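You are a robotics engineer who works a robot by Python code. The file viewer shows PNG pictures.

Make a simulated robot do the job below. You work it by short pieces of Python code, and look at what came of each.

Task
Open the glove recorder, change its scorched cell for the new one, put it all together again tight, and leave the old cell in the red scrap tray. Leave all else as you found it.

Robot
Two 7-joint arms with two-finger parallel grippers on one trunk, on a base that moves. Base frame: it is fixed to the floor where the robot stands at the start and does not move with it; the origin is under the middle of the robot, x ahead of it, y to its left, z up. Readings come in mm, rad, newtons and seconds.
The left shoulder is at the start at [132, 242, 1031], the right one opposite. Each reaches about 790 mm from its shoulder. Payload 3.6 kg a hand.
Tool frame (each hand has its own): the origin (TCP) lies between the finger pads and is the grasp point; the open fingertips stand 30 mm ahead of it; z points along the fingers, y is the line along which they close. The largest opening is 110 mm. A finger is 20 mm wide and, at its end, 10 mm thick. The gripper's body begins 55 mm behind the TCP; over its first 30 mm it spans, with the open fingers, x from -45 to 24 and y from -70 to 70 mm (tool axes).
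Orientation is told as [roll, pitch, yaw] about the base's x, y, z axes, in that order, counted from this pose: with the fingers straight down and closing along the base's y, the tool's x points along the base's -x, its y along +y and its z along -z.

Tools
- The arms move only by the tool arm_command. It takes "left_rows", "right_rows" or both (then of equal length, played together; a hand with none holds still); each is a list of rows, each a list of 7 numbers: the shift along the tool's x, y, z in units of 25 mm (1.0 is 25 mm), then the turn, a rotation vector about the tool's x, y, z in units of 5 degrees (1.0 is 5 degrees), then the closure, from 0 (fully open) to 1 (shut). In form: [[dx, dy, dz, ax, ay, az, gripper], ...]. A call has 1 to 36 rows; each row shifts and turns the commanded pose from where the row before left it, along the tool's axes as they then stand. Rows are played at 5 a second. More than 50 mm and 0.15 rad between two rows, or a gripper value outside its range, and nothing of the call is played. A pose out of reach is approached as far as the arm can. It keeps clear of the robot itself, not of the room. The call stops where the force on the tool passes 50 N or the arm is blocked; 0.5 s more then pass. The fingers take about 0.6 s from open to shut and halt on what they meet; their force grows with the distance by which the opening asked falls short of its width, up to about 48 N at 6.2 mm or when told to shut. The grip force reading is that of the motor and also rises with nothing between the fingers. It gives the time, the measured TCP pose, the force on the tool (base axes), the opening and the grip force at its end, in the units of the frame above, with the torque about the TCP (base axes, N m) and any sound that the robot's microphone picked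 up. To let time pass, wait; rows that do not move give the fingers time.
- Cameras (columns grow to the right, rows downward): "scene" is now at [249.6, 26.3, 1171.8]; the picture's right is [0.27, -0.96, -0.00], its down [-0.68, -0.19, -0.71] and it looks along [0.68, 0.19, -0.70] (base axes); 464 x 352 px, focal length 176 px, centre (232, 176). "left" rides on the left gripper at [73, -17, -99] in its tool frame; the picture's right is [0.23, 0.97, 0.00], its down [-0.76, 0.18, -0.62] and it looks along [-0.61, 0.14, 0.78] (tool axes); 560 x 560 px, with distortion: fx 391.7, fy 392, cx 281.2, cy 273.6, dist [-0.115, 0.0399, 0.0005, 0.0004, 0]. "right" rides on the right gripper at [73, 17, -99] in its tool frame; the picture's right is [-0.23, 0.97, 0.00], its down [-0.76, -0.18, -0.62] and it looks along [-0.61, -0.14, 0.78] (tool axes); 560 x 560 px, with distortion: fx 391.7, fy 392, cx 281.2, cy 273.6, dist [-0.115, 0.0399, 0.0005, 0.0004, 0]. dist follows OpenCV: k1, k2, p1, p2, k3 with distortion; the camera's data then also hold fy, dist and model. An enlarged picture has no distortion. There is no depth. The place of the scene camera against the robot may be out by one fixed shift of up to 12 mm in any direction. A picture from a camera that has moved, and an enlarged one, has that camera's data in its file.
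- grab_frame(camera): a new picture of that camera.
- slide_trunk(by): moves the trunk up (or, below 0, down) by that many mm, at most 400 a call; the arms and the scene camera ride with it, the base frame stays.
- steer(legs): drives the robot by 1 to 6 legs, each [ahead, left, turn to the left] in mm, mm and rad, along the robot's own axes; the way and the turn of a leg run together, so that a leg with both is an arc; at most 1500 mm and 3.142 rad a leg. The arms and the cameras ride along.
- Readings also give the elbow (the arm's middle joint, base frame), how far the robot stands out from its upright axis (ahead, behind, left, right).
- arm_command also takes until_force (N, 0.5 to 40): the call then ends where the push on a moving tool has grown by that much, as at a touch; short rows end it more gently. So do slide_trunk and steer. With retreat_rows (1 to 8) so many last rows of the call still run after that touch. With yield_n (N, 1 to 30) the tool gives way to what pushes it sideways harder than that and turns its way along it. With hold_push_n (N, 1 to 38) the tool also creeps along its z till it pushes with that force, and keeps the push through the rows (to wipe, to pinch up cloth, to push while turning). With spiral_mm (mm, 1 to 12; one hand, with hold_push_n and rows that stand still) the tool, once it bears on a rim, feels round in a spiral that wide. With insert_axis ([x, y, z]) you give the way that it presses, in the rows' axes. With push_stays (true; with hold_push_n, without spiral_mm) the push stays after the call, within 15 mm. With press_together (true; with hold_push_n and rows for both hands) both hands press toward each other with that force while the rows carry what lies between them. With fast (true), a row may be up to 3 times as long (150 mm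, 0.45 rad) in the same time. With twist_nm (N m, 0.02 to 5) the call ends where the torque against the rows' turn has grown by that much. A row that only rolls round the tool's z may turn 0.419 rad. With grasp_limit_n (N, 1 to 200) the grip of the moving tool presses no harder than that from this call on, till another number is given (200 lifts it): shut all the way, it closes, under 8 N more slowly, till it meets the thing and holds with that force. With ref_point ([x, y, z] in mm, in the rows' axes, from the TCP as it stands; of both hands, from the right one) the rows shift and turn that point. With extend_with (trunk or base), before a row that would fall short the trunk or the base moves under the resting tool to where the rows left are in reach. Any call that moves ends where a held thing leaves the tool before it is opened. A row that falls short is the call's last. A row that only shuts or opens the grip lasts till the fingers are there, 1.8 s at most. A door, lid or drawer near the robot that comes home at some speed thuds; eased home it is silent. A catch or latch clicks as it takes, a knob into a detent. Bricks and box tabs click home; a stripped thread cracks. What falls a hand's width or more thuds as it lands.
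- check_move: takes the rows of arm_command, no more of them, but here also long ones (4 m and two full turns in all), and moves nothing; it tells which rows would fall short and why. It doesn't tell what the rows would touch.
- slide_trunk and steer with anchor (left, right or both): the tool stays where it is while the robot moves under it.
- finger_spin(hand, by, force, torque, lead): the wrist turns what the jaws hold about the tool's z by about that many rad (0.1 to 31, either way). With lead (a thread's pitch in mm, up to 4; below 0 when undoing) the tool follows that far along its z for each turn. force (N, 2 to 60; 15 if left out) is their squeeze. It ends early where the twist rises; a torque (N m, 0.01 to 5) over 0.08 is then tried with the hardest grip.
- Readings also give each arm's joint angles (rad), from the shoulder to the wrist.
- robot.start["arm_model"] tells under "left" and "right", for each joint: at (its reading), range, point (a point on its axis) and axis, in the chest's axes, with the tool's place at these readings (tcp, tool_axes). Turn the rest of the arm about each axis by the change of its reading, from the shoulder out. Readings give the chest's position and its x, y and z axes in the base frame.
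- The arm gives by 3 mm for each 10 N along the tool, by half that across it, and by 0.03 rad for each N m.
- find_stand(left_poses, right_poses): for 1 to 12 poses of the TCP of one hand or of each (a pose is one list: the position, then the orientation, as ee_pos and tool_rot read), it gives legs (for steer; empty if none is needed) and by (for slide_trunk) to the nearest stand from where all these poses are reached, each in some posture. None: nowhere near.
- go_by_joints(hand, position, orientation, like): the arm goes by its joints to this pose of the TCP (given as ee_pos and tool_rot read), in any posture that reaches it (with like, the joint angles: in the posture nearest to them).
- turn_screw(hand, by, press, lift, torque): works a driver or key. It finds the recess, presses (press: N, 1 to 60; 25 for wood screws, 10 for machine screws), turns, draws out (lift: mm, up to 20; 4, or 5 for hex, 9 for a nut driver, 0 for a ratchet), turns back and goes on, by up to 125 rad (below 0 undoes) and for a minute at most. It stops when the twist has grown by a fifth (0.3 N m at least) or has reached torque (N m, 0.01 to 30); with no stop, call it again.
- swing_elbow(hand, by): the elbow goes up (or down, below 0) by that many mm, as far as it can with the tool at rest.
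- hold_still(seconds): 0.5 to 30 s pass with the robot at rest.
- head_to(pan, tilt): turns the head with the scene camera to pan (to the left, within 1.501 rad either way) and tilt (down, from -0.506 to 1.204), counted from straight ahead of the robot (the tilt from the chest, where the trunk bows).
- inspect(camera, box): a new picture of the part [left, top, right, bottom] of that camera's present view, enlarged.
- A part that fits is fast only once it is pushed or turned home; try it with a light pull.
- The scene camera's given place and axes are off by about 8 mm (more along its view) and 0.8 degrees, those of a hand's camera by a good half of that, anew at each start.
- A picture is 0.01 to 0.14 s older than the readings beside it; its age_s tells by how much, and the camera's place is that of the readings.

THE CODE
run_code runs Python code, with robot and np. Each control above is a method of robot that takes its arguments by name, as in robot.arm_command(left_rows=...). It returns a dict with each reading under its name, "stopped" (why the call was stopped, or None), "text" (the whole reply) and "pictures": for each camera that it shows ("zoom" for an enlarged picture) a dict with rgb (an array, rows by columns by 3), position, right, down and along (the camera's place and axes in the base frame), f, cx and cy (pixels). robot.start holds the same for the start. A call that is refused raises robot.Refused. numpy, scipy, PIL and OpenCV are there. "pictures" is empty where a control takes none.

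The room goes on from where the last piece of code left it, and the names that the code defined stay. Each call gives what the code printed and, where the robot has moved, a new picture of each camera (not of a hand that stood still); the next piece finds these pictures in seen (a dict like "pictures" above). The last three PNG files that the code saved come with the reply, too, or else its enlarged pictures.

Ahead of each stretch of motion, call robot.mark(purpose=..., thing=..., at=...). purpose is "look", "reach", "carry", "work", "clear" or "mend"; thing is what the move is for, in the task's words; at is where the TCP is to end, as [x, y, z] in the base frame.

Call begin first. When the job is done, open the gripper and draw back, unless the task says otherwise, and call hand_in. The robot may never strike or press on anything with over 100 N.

Request:
begin()

```text
The code runs in /workdir/runs/start0.
t: 0.0
left_ee_pos: [514.3, 189.3, 1008.0]
left_tool_rot: [-0.001, -0.001, 0.001]
left_force: [-0.1, -0.6, 0.2]
left_wrist_torque: [0.01, -0.03, 0.01]
left_finger_gap: 109.9
left_grasp_force: 0.1
left_joint angles: [2.337, 0.726, -1.616, 1.796, 2.71, -2.162, 1.85]
left_elbow: [363.0, 427.1, 1140.3]
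right_ee_pos: [378.8, -162.5, 1024.3]
right_tool_rot: [0.0, 0.001, 0.0]
right_force: [-0.6, 0.4, -0.5]
right_wrist_torque: [0.0, -0.02, -0.02]
right_finger_gap: 110.1
right_grasp_force: 0.0
right_joint angles: [2.313, 0.775, -1.328, 2.229, -1.789, 2.239, -2.386]
right_elbow: [348.0, -438.0, 1135.6]
trunk travel left (down, up): [-150.0, 613.0]
robot x, y, heading: [-2.2, 2.0, -0.001]
stands out: [569.0, 270.0, 492.0, 508.0]
chest position: [115.1, 0.2, 1036.4]
chest axes: [[0.9497, 0.0, -0.3132], [0.0, 1.0, 0.0], [0.3132, 0.0, 0.9497]]
head pan, tilt: [0.272, 0.78]
at 0 s; pictures: scene, right, left
```

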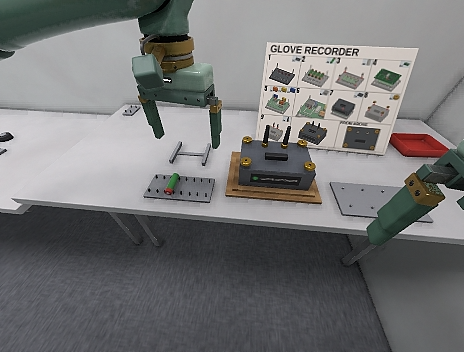

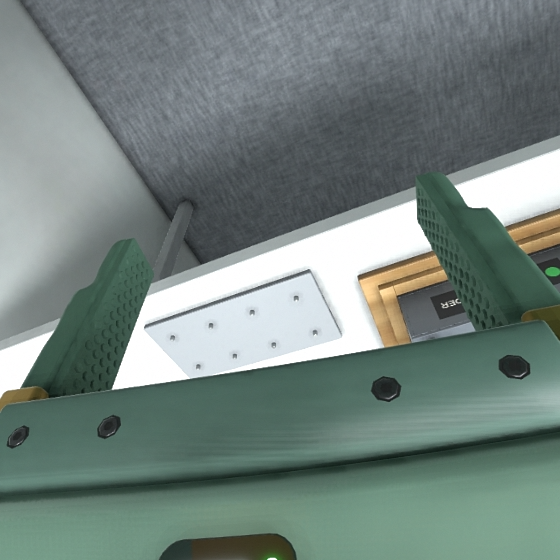

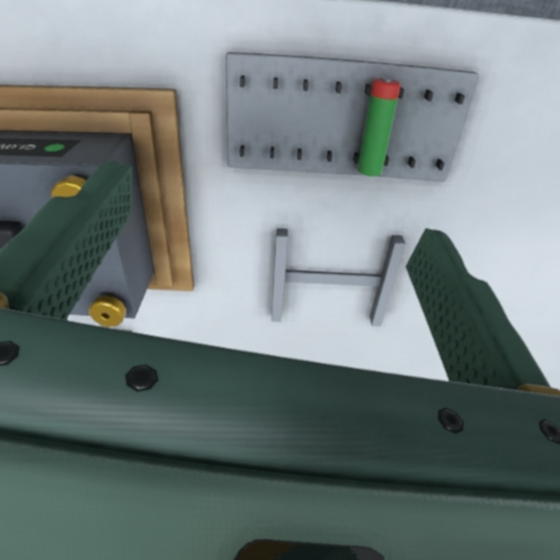

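```python
import pprint
s=robot.start
print(s.keys())
for k,v in s.items():
    if k not in('pictures','text'): print(k, v)
for c,p in s['pictures'].items():
    print(c,{k:(v if k!='rgb' else v.shape) for k,v in p.items()})
r=robot.inspect(camera='scene',box=[250,35,425,165])
print(r['text'])
r=robot.inspect(camera='scene',box=[215,115,335,215])
```

```text
dict_keys(['stopped', 'text', 't', 'left_ee_pos', 'left_tool_rot', 'left_force', 'left_wrist_torque', 'left_finger_gap', 'left_grasp_force', 'left_joint angles', 'left_elbow', 'right_ee_pos', 'right_tool_rot', 'right_force', 'right_wrist_torque', 'right_finger_gap', 'right_grasp_force', 'right_joint angles', 'right_elbow', 'trunk travel left (down, up)', 'robot x, y, heading', 'stands out', 'chest position', 'chest axes', 'head pan, tilt', 'pictures', 'arm_model'])
stopped None
t 0.0
left_ee_pos [514.3, 189.3, 1008.0]
left_tool_rot [-0.001, -0.001, 0.001]
left_force [-0.1, -0.6, 0.2]
left_wrist_torque [0.01, -0.03, 0.01]
left_finger_gap 109.9
left_grasp_force 0.1
left_joint angles [2.337, 0.726, -1.616, 1.796, 2.71, -2.162, 1.85]
left_elbow [363.0, 427.1, 1140.3]
right_ee_pos [378.8, -162.5, 1024.3]
right_tool_rot [0.0, 0.001, 0.0]
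right_force [-0.6, 0.4, -0.5]
right_wrist_torque [0.0, -0.02, -0.02]
right_finger_gap 110.1
right_grasp_force 0.0
right_joint angles [2.313, 0.775, -1.328, 2.229, -1.789, 2.239, -2.386]
right_elbow [348.0, -438.0, 1135.6]
trunk travel left (down, up) [-150.0, 613.0]
robot x, y, heading [-2.2, 2.0, -0.001]
stands out [569.0, 270.0, 492.0, 508.0]
chest position [115.1, 0.2, 1036.4]
chest axes [[0.9497, 0.0, -0.3132], [0.0, 1.0, 0.0], [0.3132, 0.0, 0.9497]]
head pan, tilt [0.272, 0.78]
arm_model {'left': {'at': [2.33647, 0.72606, -1.61635, 1.79559, 2.70962, -2.16229, 1.84935], 'range': [[-1.15192, 2.96706], [-0.40143, 2.56563], [-2.56563, 2.56563], [0.03491, 2.51327], [-2.86234, 2.86234], [-2.86234, 2.86234], [-3.00197, 3.00197]], 'point': [[19.2, 173.7, 0.1], [19.2, 241.7, 0.1], [69.6, 303.8, 48.7], [202.2, 427.0, 174.4], [255.5, 360.3, 219.6], [329.2, 188.7, 278.5], [346.4, 188.7, 226.3]], 'axis': [[0.0, -1.0, 0.0], [-0.6936, 0.0, 0.7204], [-0.5388, -0.6639, -0.5187], [0.671, 0.0341, -0.7406], [-0.3765, 0.8762, -0.3008], [-0.9475, 0.2372, 0.2142], [-0.3132, -0.0003, 0.9497]], 'slides': [False, False, False, False, False, False, False], 'tcp': [388.7, 188.8, 98.1], 'tool_axes': [[-0.9497, -0.0009, -0.3132], [-0.001, 1.0, 0.0], [0.3132, 0.0003, -0.9497]]}, 'right': {'at': [2.31326, 0.7744, -1.32767, 2.22809, -1.78914, 2.24013, -2.38621], 'range': [[-1.15192, 2.96706], [-0.40143, 2.56563], [-2.56563, 2.56563], [0.03491, 2.51327], [-2.86234, 2.86234], [-2.86234, 2.86234], [-3.00197, 3.00197]], 'point': [[19.2, -173.7, 0.1], [19.2, -241.7, 0.1], [68.5, -307.2, 45.4], [193.3, -439.7, 169.6], [206.4, -353.4, 211.3], [195.6, -162.2, 252.1], [212.8, -162.2, 199.8]], 'axis': [[0.0, -1.0, 0.0], [0.6767, 0.0, -0.7363], [0.5263, -0.6993, 0.4837], [-0.7807, -0.172, 0.6008], [-0.0549, 0.9765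, 0.2083], [-0.4072, 0.6303, -0.661], [0.3132, 0.0, -0.9497]], 'slides': [False, False, False, False, False, False, False], 'tcp': [255.1, -162.2, 71.6], 'tool_axes': [[-0.9497, 0.0, -0.3132], [0.0, 1.0, 0.0], [0.3132, 0.0, -0.9497]]}}
scene {'position': array([ 249.6,   26.3, 1171.8]), 'right': array([ 2.694e-01, -9.630e-01, -2.000e-04]), 'down': array([-0.6777, -0.1894, -0.7105]), 'along': array([ 0.6842,  0.1915, -0.7037]), 'f': 176.3, 'cx': 232.0, 'cy': 176.0, 'age_s': 0.04, 'rgb': (352, 464, 3)}
right {'position': array([ 306.1, -146. , 1122.8]), 'right': array([ 0.226 ,  0.9742, -0.0016]), 'down': array([ 0.7629, -0.1759,  0.6222]), 'along': array([ 0.6058, -0.1419, -0.7829]), 'f': 391.7, 'cx': 281.2, 'cy': 273.6, 'fy': 392.0, 'dist': array([-0.115 ,  0.0399,  0.0005,  0.0004,  0.    ]), 'model': 'radial', 'age_s': 0.031, 'rgb': (560, 560, 3)}
left {'position': array([ 439.9,  171.6, 1107.7]), 'right': array([-0.228 ,  0.9736,  0.001 ]), 'down': array([0.7631, 0.1781, 0.6213]), 'along': array([ 0.6048,  0.1425, -0.7835]), 'f': 391.7, 'cx': 281.2, 'cy': 273.6, 'fy': 392.0, 'dist': array([-0.115 ,  0.0399,  0.0005,  0.0004,  0.    ]), 'model': 'radial', 'age_s': 0.027, 'rgb': (560, 560, 3)}
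2.65 times; it has an f, cx and cy of its own
at 0 s; pictures: 002_zoom.png, 003_zoom.png
```

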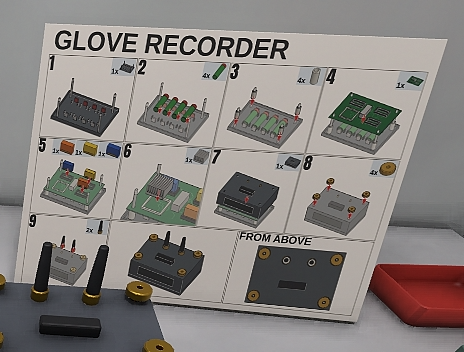

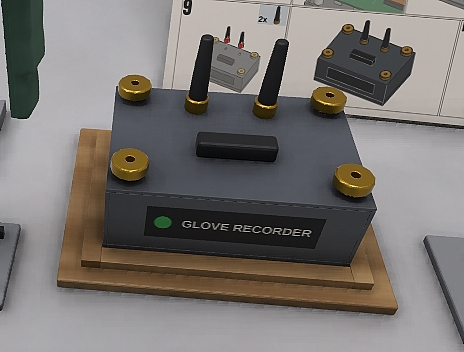

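```python
from PIL import Image
import cv2
def Z(cam,box,name=None,scale=1):
    r=robot.inspect(camera=cam,box=box)
    p=r['pictures']['zoom']
    if name:
        im=Image.fromarray(p['rgb'])
        if scale!=1: im=im.resize((int(im.width*scale),int(im.height*scale)),Image.LANCZOS)
        im.save(name)
    return p
a=Z('scene',[262,52,340,111],'a.png',2)
b=Z('scene',[335,54,413,113],'b.png',2)
c=Z('scene',[255,84,333,143],'c.png',2)
print(a['rgb'].shape,a['f'])
```

```text
(352, 464, 3) 1048.8
at 0 s; pictures: a.png, b.png, c.png
```

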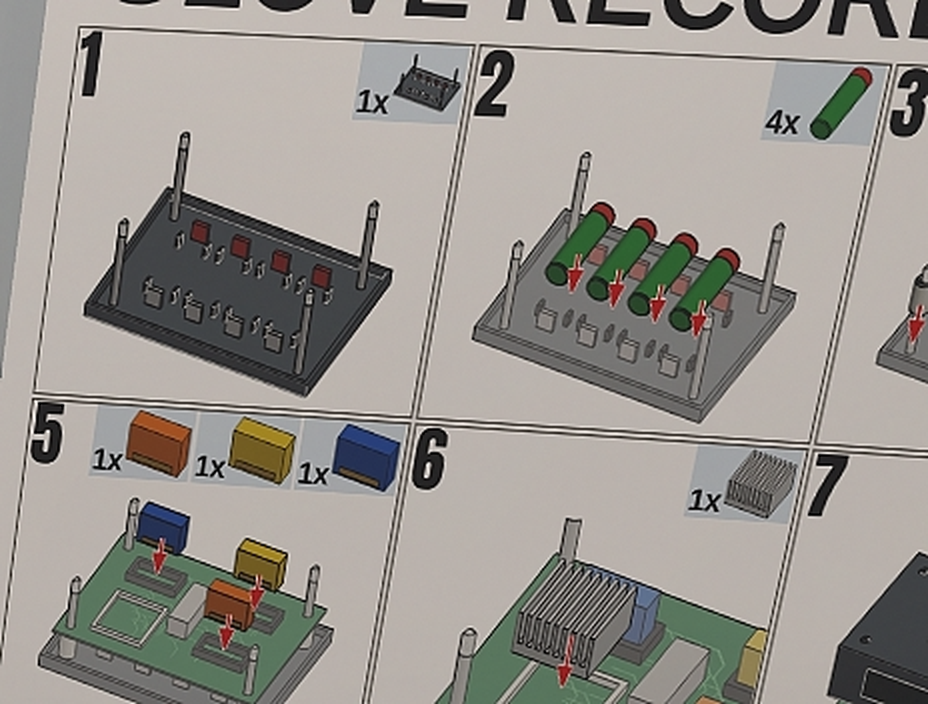

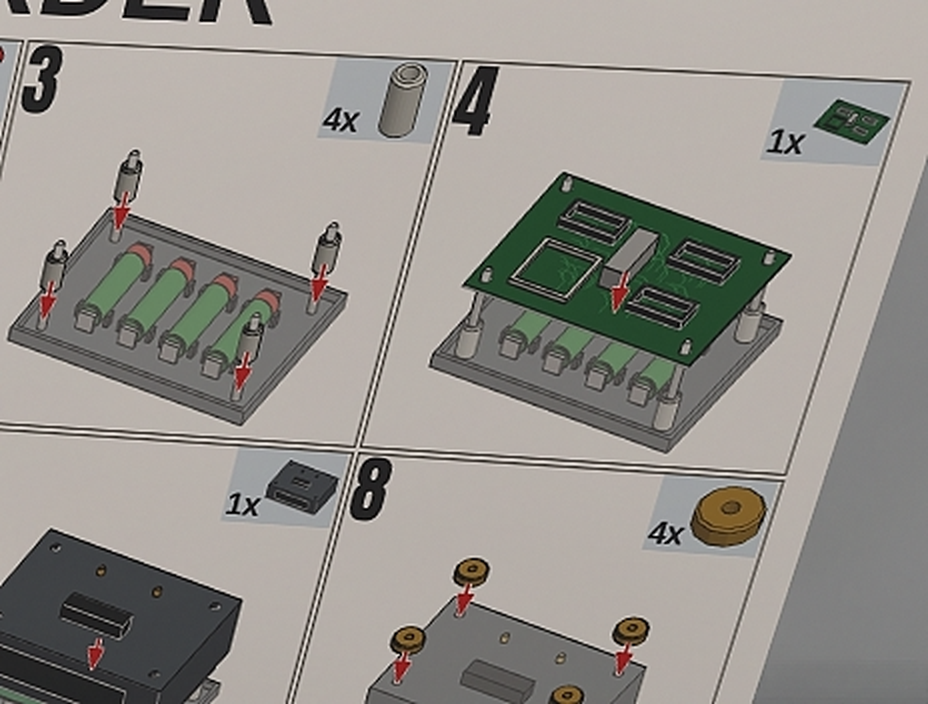

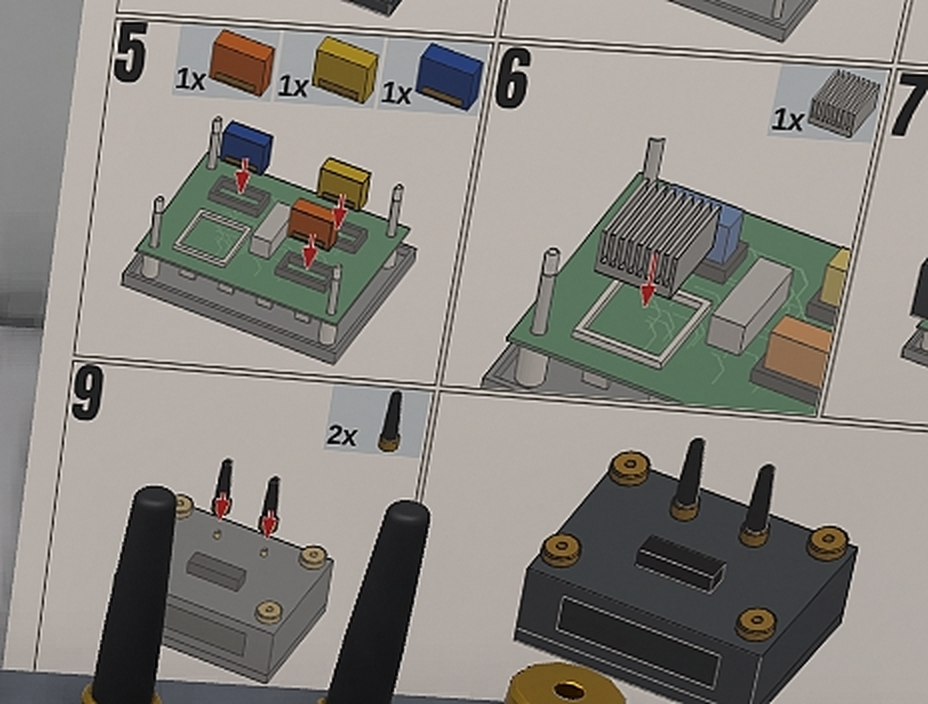

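```python
a=Z('scene',[325,88,405,160],'a.png',2)
b=Z('scene',[135,130,235,210],'b.png',2)
c=Z('scene',[320,120,464,230],'c.png',2)
```

```text
at 0 s; pictures: a.png, b.png, c.png
```

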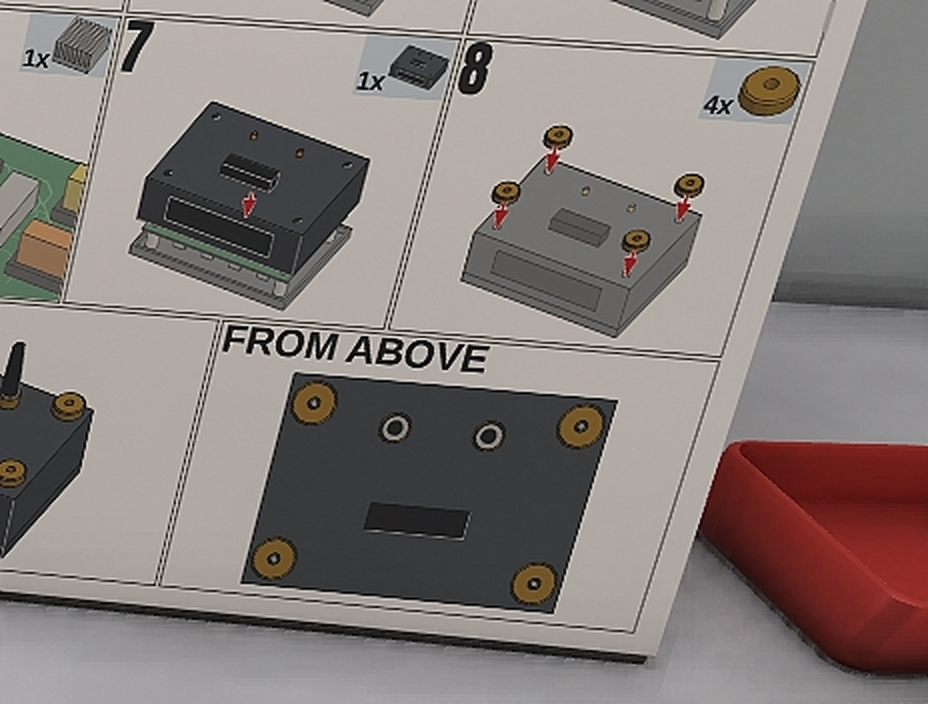

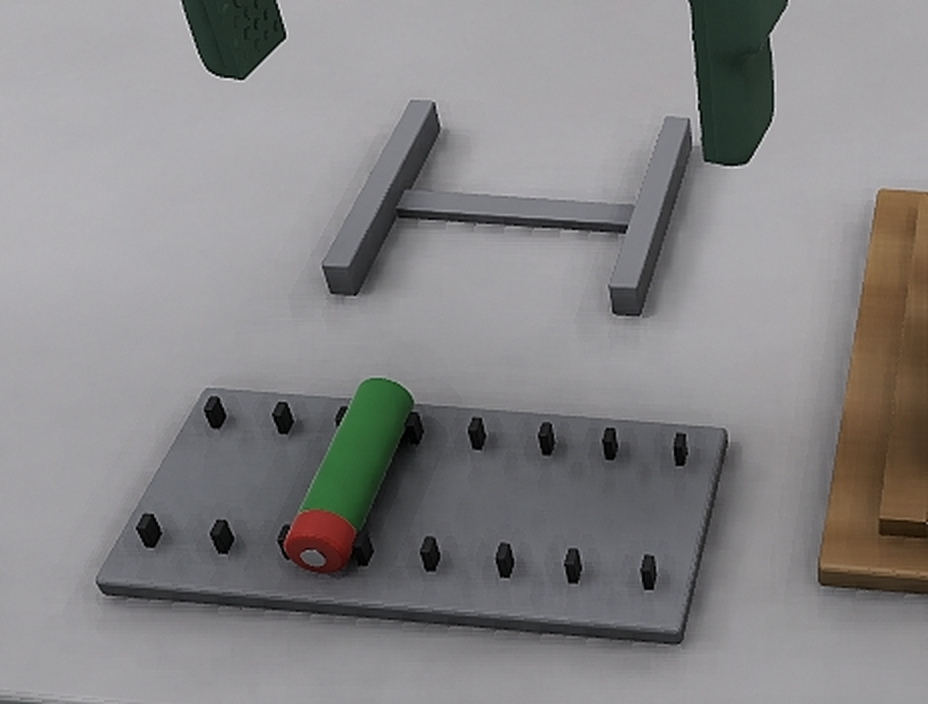

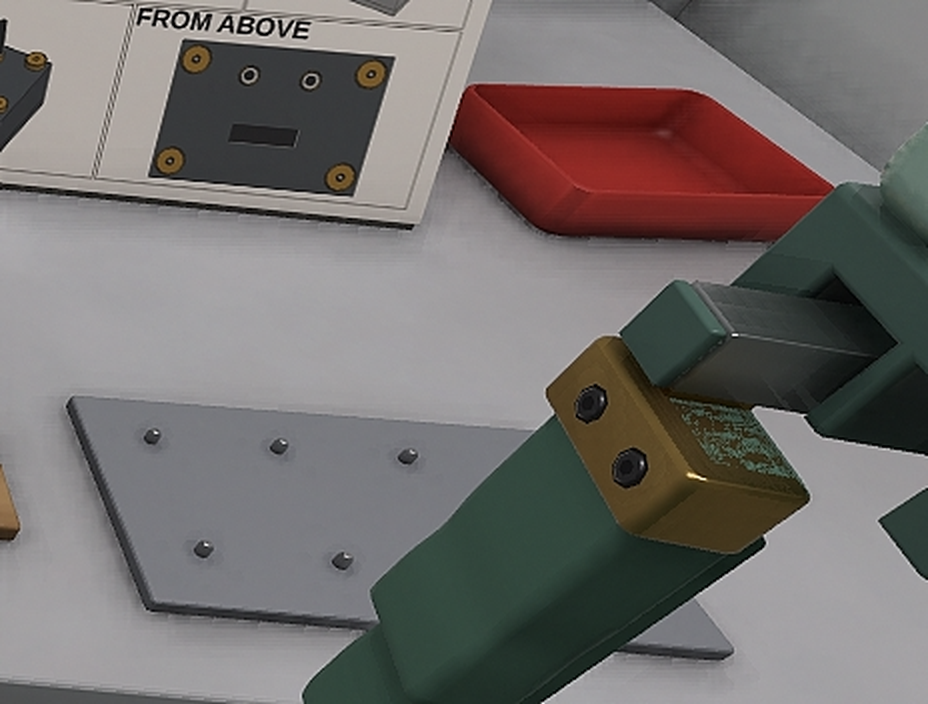

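```python
a=Z('scene',[0,90,160,211],'a.png',2)
b=Z('left',[0,60,280,340],'b.png',1.6)
c=Z('right',[130,200,410,480],'c.png',1.6)
print({k:v for k,v in b.items() if k!='rgb'}, b['rgb'].shape)
```

```text
{'position': array([ 439.9,  171.6, 1107.7]), 'right': array([-0.228 ,  0.9736,  0.001 ]), 'down': array([0.7631, 0.1781, 0.6213]), 'along': array([ 0.6048,  0.1425, -0.7835]), 'f': 724.7, 'cx': 562.2, 'cy': 428.6, 'age_s': 0.027} (560, 560, 3)
at 0 s; pictures: a.png, b.png, c.png
```

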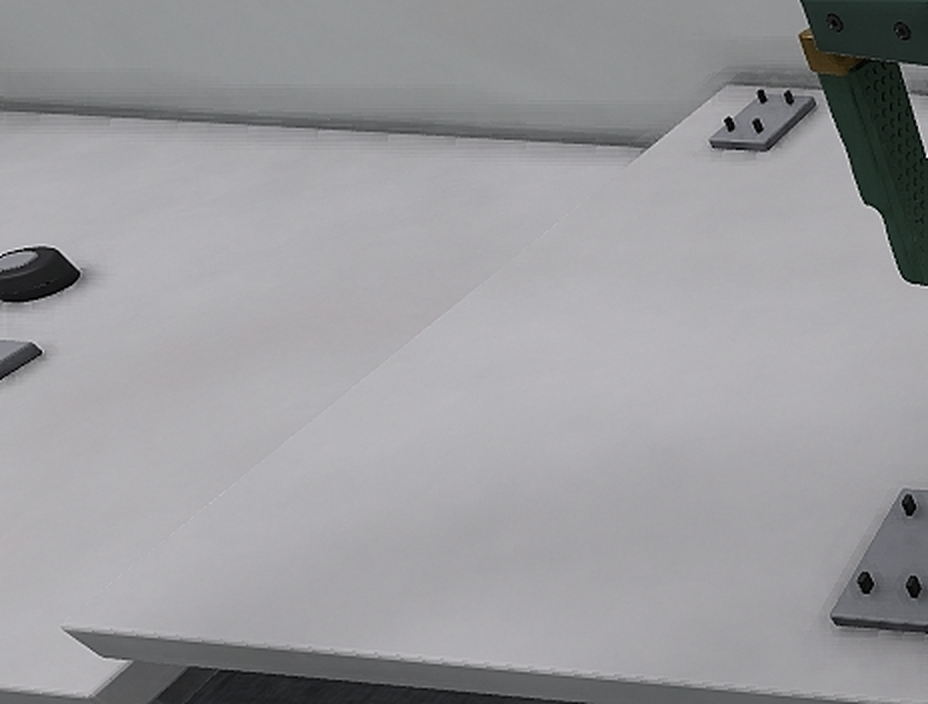

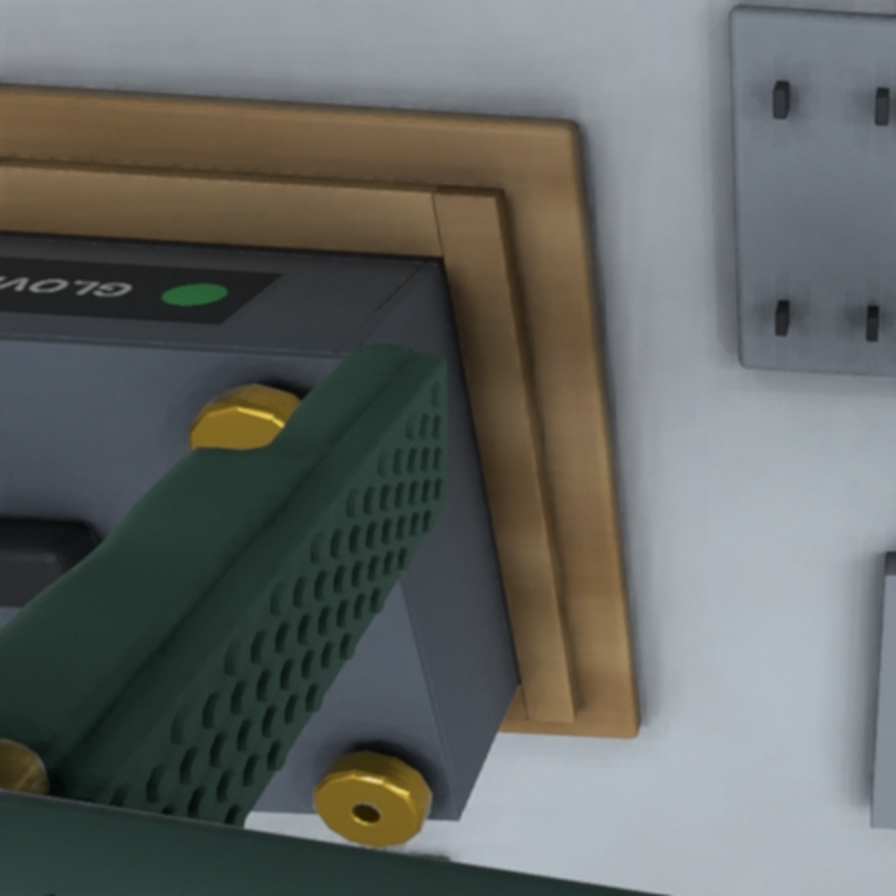

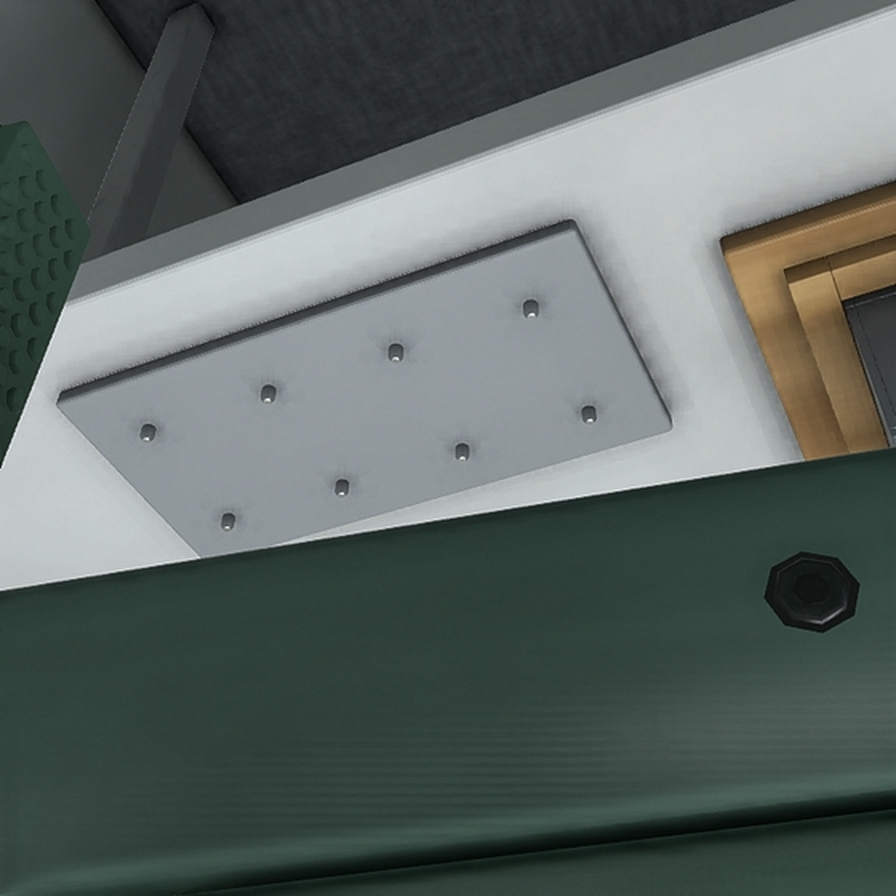

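```python
def ray(p,u,v):
    if 'dist' in p and p.get('dist') is not None:
        K=np.array([[p['f'],0,p['cx']],[0,p.get('fy',p['f']),p['cy']],[0,0,1.]])
        x,y=cv2.undistortPointsIter(np.array([[[u,v]]],float),K,np.array(p['dist'],float),None,None,(3,50,1e-9))[0,0]
    else:
        x=(u-p['cx'])/p['f']; y=(v-p['cy'])/p.get('fy',p['f'])
    d=np.array(p['along'])+x*np.array(p['right'])+y*np.array(p['down'])
    return np.array(p['position'],float),d/np.linalg.norm(d)
def onz(p,u,v,z):
    o,d=ray(p,u,v); return o+d*(z-o[2])/d[2]
def tri(*obs):
    A=np.zeros((3,3));b=np.zeros(3);R=[]
    for p,u,v in obs:
        o,d=ray(p,u,v);M=np.eye(3)-np.outer(d,d);A+=M;b+=M@o;R.append((o,M))
    X=np.linalg.solve(A,b)
    return X.round(1),[round(float(np.linalg.norm(M@(X-o))),1) for o,M in R]
def proj(p,X):
    X=np.array(X,float)-p['position']
    x,y,z=X@p['right'],X@p['down'],X@p['along']
    x/=z;y/=z
    if 'dist' in p and p.get('dist') is not None:
        k1,k2,p1,p2,k3=p['dist'];r2=x*x+y*y;k=1+k1*r2+k2*r2*r2+k3*r2**3
        x,y=x*k+2*p1*x*y+p2*(r2+2*x*x),y*k+p1*(r2+2*y*y)+2*p2*x*y
    return np.array([p['cx']+p['f']*x,p['cy']+p.get('fy',p['f'])*y])
np.set_printoptions(suppress=True,precision=2,linewidth=150)
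L0=b;R0=c
S1=Z('scene',[215,115,335,215],'a.png',2)
S2=Z('scene',[135,130,235,210])
S3=Z('scene',[320,120,464,230])
S0=robot.start['pictures']['scene'];Lf=robot.start['pictures']['left'];Rf=robot.start['pictures']['right']
print('jig FL',tri((L0,578/1.6,122/1.6),(S1,57,279)))
print('jig BL',tri((L0,638/1.6,735/1.6),(S1,81,129)))
print('nut BL',tri((L0,366/1.6,813/1.6),(S1,134,83)))
print('rack FR',tri((L0,732/1.6,10/1.6),(S2,683/2,632/2)))
print('rack BR',tri((L0,742/1.6,366/1.6),(S2,727/2,430/2)))
print('jig FR',tri((R0,721/1.6,243/1.6),(S1,397,308)))
print('peg FL',tri((R0,531/1.6,313/1.6),(S3,204/2,545/2)))
print('peg BL',tri((R0,589/1.6,419/1.6),(S3,153/2,432/2)))
print('peg F2',tri((R0,396/1.6,357/1.6),(S3,343/2,557/2)))
print('peg B2',tri((R0,462/1.6,457/1.6),(S3,280/2,442/2)))
print('peg B3',tri((R0,342/1.6,492/1.6),(S3,409/2,452/2)))
```

```text
jig FL (array([515.2, 117.4, 830.5]), [0.6, 0.6])
jig BL (array([688. , 147.4, 832.5]), [1.8, 1.8])
nut BL (array([652.1,  95.5, 913.2]), [2.5, 2.5])
rack FR (array([486.6, 147.4, 825.8]), [1.2, 1.2])
rack BR (array([563.7, 161.4, 826.4]), [1.8, 1.8])
jig FR (array([ 582.8, -125.7,  795.9]), [0.4, 0.4])
peg FL (array([ 594.9, -196.8,  798.3]), [1.9, 1.9])
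peg BL (array([ 652.9, -185.6,  800.4]), [1.8, 1.8])
peg F2 (array([ 606.3, -251.1,  796.4]), [2.6, 2.6])
peg B2 (array([ 663.8, -239.3,  799.2]), [2.4, 2.4])
peg B3 (array([ 674.2, -293.1,  798.3]), [2.8, 2.8])
at 0 s; pictures: a.png
```

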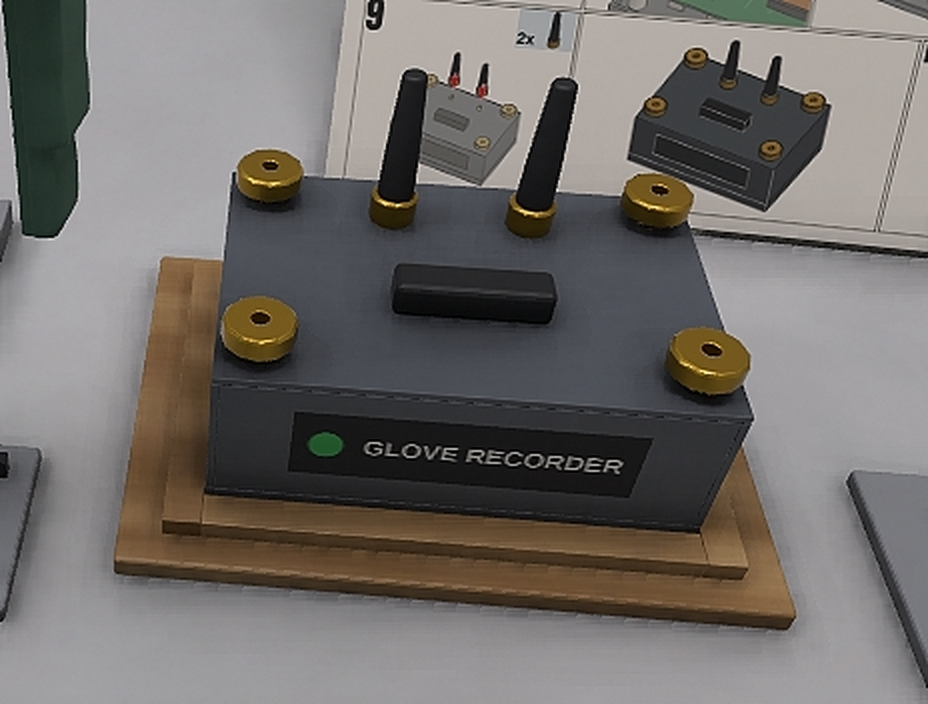

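```python
from scipy.spatial.transform import Rotation as Rot
R_DOWN=np.diag([-1.,1,-1])
def Rtool(rpy): return Rot.from_euler('xyz',rpy).as_matrix()@R_DOWN
def pose(r,h): return np.array(r[h+'_ee_pos'],float),Rtool(r[h+'_tool_rot'])
def overlay(p,pts,name,scale=1.6,lines=()):
    im=cv2.resize(np.ascontiguousarray(p['rgb']),None,fx=scale,fy=scale,interpolation=cv2.INTER_CUBIC)
    for X in pts:
        u,v=(proj(p,X))*scale
        if abs(u)<5000 and abs(v)<5000: cv2.drawMarker(im,(int(round(u)),int(round(v))),(255,0,255),cv2.MARKER_CROSS,9,1)
    for A,B in lines:
        a=proj(p,A)*scale;b=proj(p,B)*scale
        cv2.line(im,tuple(int(round(t)) for t in a),tuple(int(round(t)) for t in b),(0,255,255),1,cv2.LINE_AA)
    Image.fromarray(im).save(name)
def fingerpts(r,h):
    P,R=pose(r,h);g=r[h+'_finger_gap']/2
    return [P+R@np.array([x,s*(g+t),z]) for s in(1,-1) for x in(-10,10) for t in(0,10) for z in(30,0)]
st=robot.start
for h in('left','right'):
    P,R=pose(st,h);p=st['pictures'][h]
    print(h,R.T@(p['position']-P),R.T@p['right'],R.T@p['down'],R.T@p['along'])
a=Z('left',[390,210,560,400]);overlay(a,fingerpts(st,'left'),'a.png')
b=Z('right',[400,160,560,340]);overlay(b,fingerpts(st,'right'),'b.png')
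c=Z('scene',[125,70,240,160]);overlay(c,fingerpts(st,'left'),'c.png',2)
```

```text
left [ 74.32 -17.73 -99.76] [ 0.23  0.97 -0.  ] [-0.76  0.18 -0.62] [-0.6   0.14  0.78]
right [ 72.8   16.5  -98.43] [-0.23  0.97  0.  ] [-0.76 -0.18 -0.62] [-0.61 -0.14  0.78]
at 0 s; pictures: a.png, b.png, c.png
```

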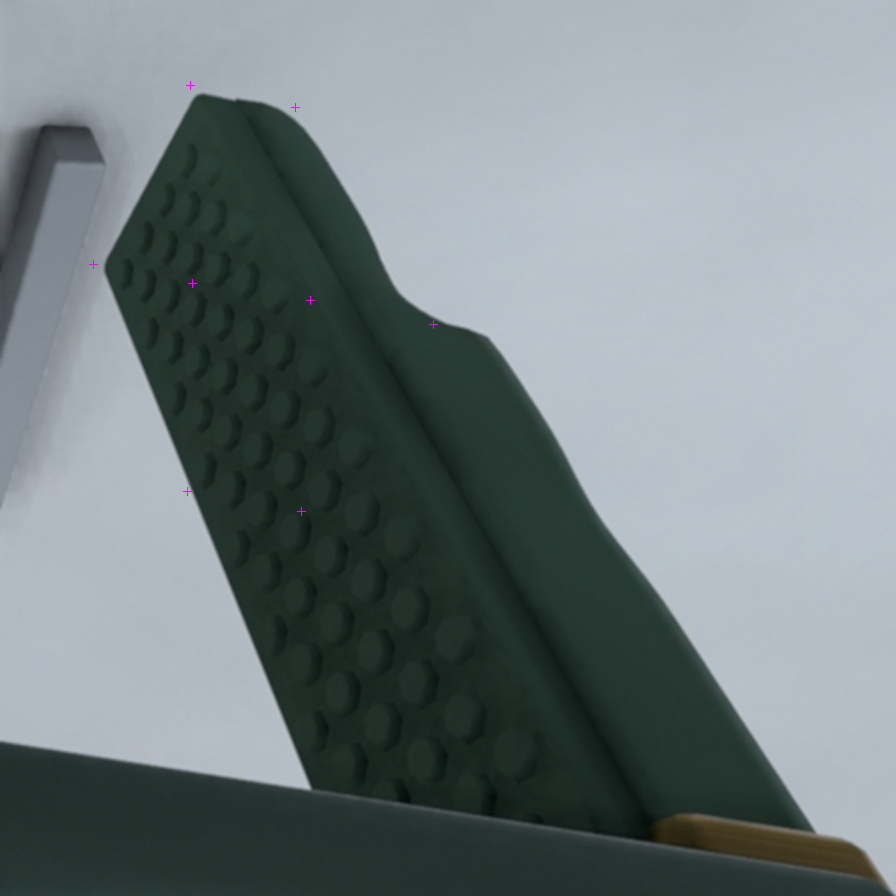

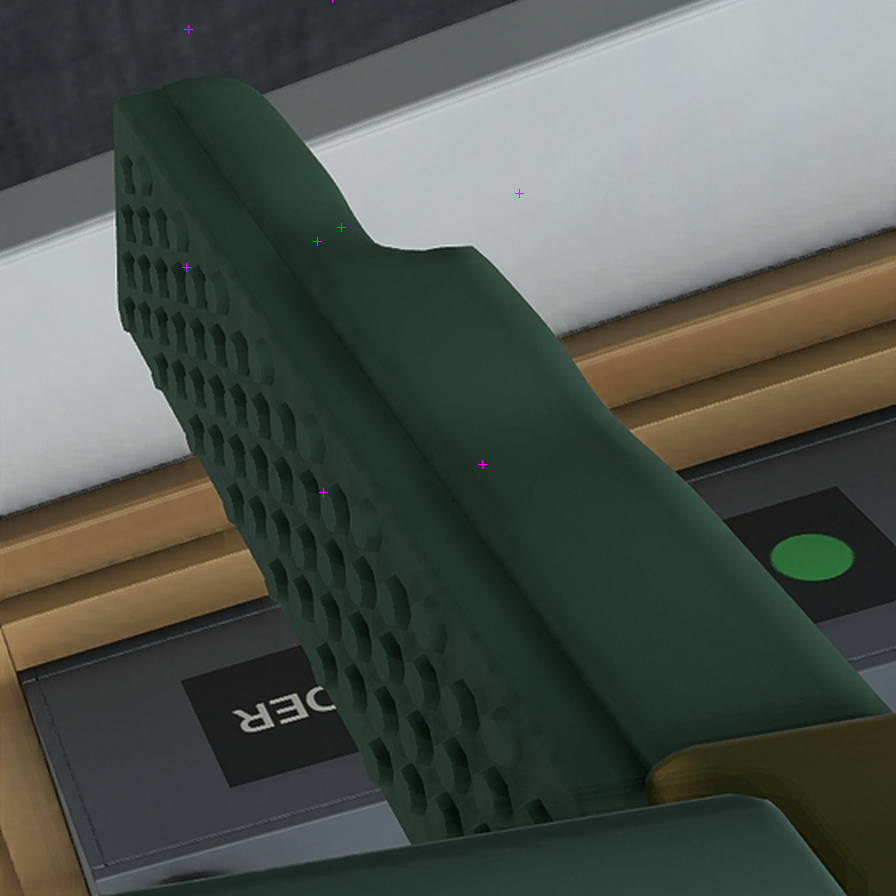

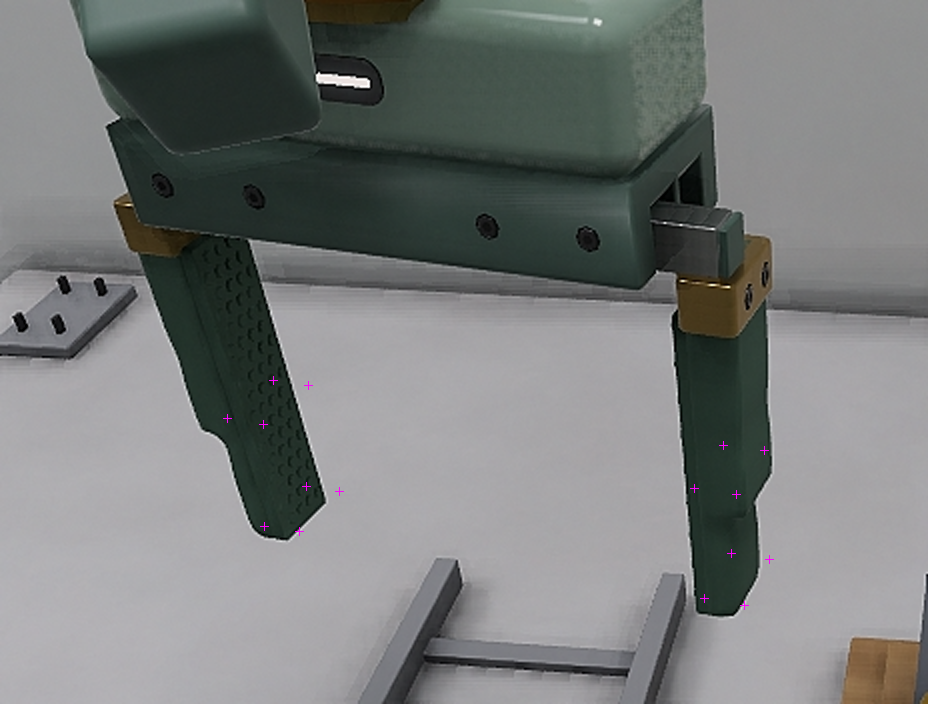

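```python
FL1=a;FR1=b;SL=c
FL2=Z('left',[50,130,170,250],'a.png',1.6)
FR2=Z('right',[70,220,190,340],'b.png',1.6)
SR=Z('scene',[355,150,464,255],'c.png',2)
for p,h in((FL2,'left'),(FR2,'right')):
    print([ (proj(p,X)*1.6).round(0) for X in fingerpts(st,h)[8::2]])
overlay(SR,fingerpts(st,'right'),'c.png',2)
```

```text
[array([653., 634.]), array([464., 597.]), array([652., 295.]), array([447., 252.])]
[array([671., 328.]), array([513., 358.]), array([516.,  38.]), array([346.,  74.])]
at 0 s; pictures: a.png, b.png, c.png
```

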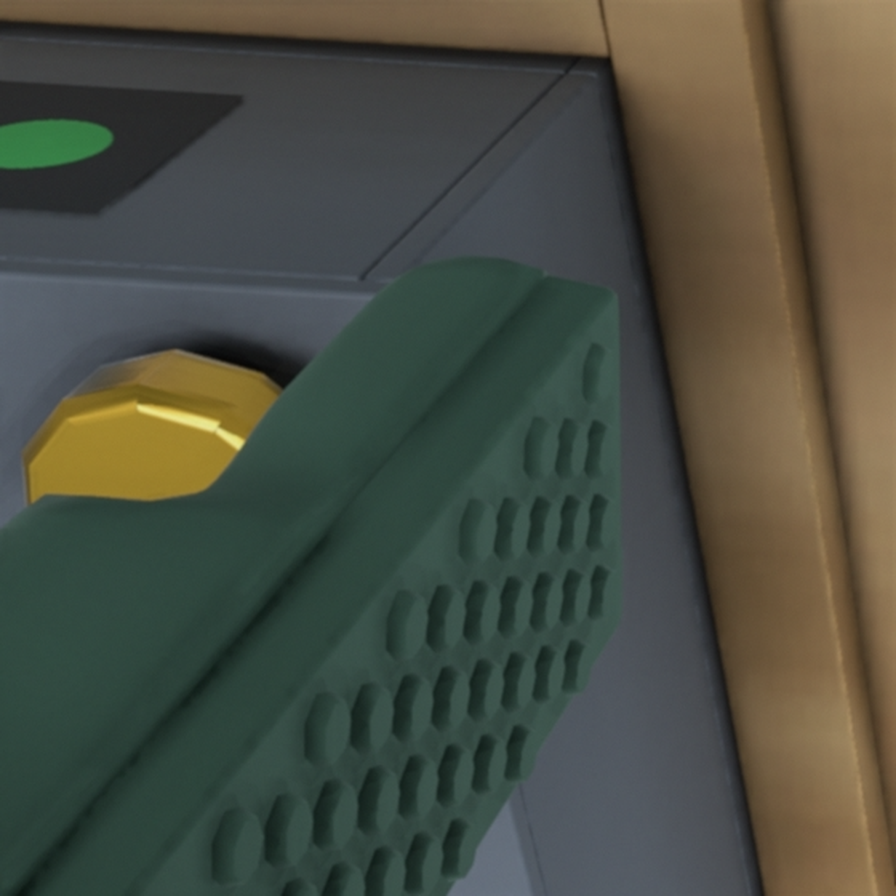

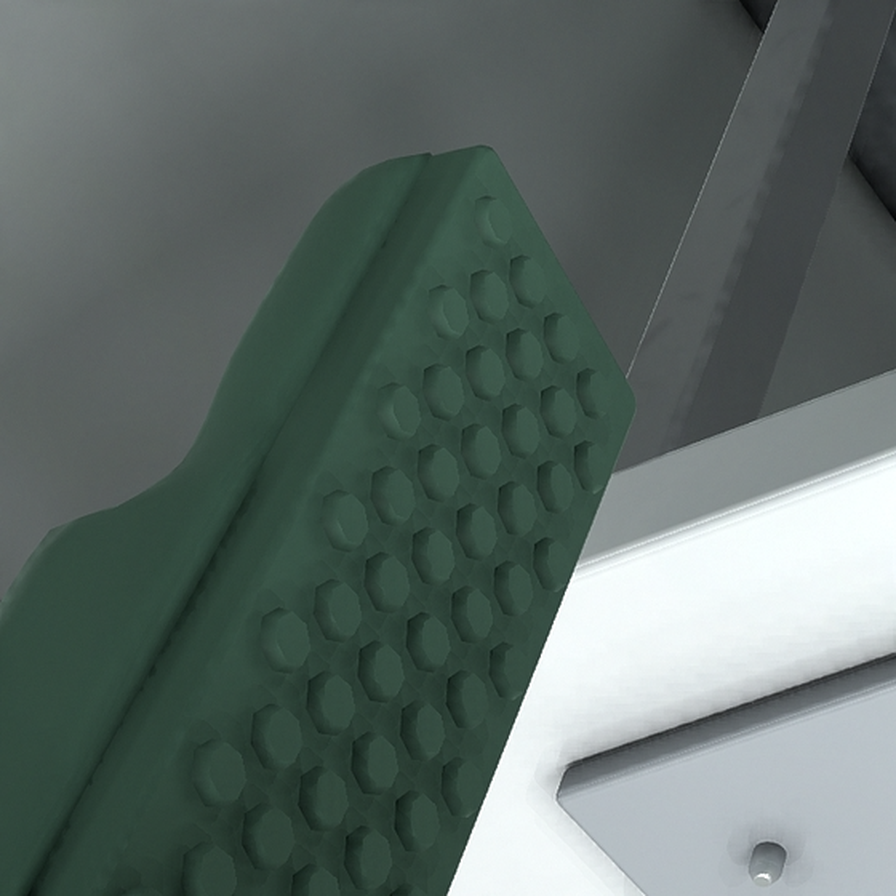

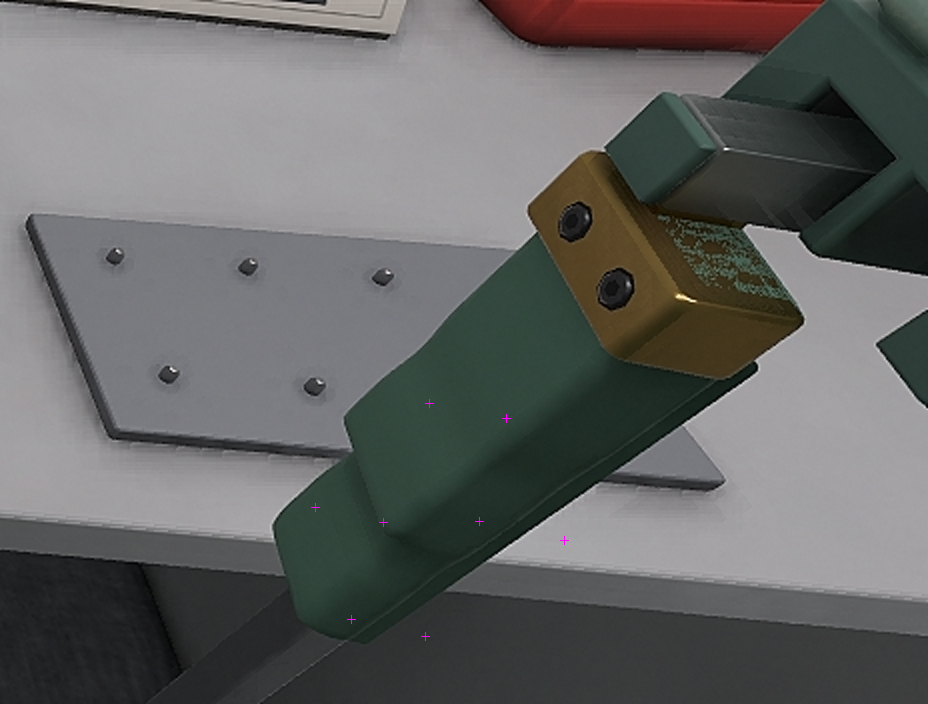

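```python
S4=Z('scene',[220,135,298,200],'a.png',2)
S5=Z('scene',[255,135,333,210],'b.png',2)
L1=Z('left',[210,30,490,340],'c.png',1.6)
def darkblob(p,u,v,r=18,thr=None):
    g=p['rgb'].astype(float).max(2)
    x0,y0=max(0,int(u-r)),max(0,int(v-r))
    w=g[y0:int(v+r),x0:int(u+r)]
    t=(np.percentile(w,10)+np.percentile(w,80))/2 if thr is None else thr
    m=(w<t).astype(np.uint8)
    cs,_=cv2.findContours(m,cv2.RETR_EXTERNAL,cv2.CHAIN_APPROX_NONE)
    c=max(cs,key=cv2.contourArea);h=cv2.convexHull(c);M=cv2.moments(h)
    return round(x0+M['m10']/M['m00'],2),round(y0+M['m01']/M['m00'],2),M['m00']
for u,v in((7,352),(142,377),(450,420),(551,430)): print(darkblob(Lf,u,v,20))
for u,v in((17,436),(108,426),(386,388),(514,367)): print(darkblob(Rf,u,v,20))
```

```text
(8.14, 352.0, 361.0)
(141.23, 377.48, 638.0)
(450.3, 420.27, 448.5)
(549.47, 430.62, 317.5)
(17.61, 436.51, 308.0)
(108.47, 426.42, 377.5)
(385.63, 388.53, 559.0)
(513.96, 366.45, 569.0)
at 0 s; pictures: a.png, b.png, c.png
```

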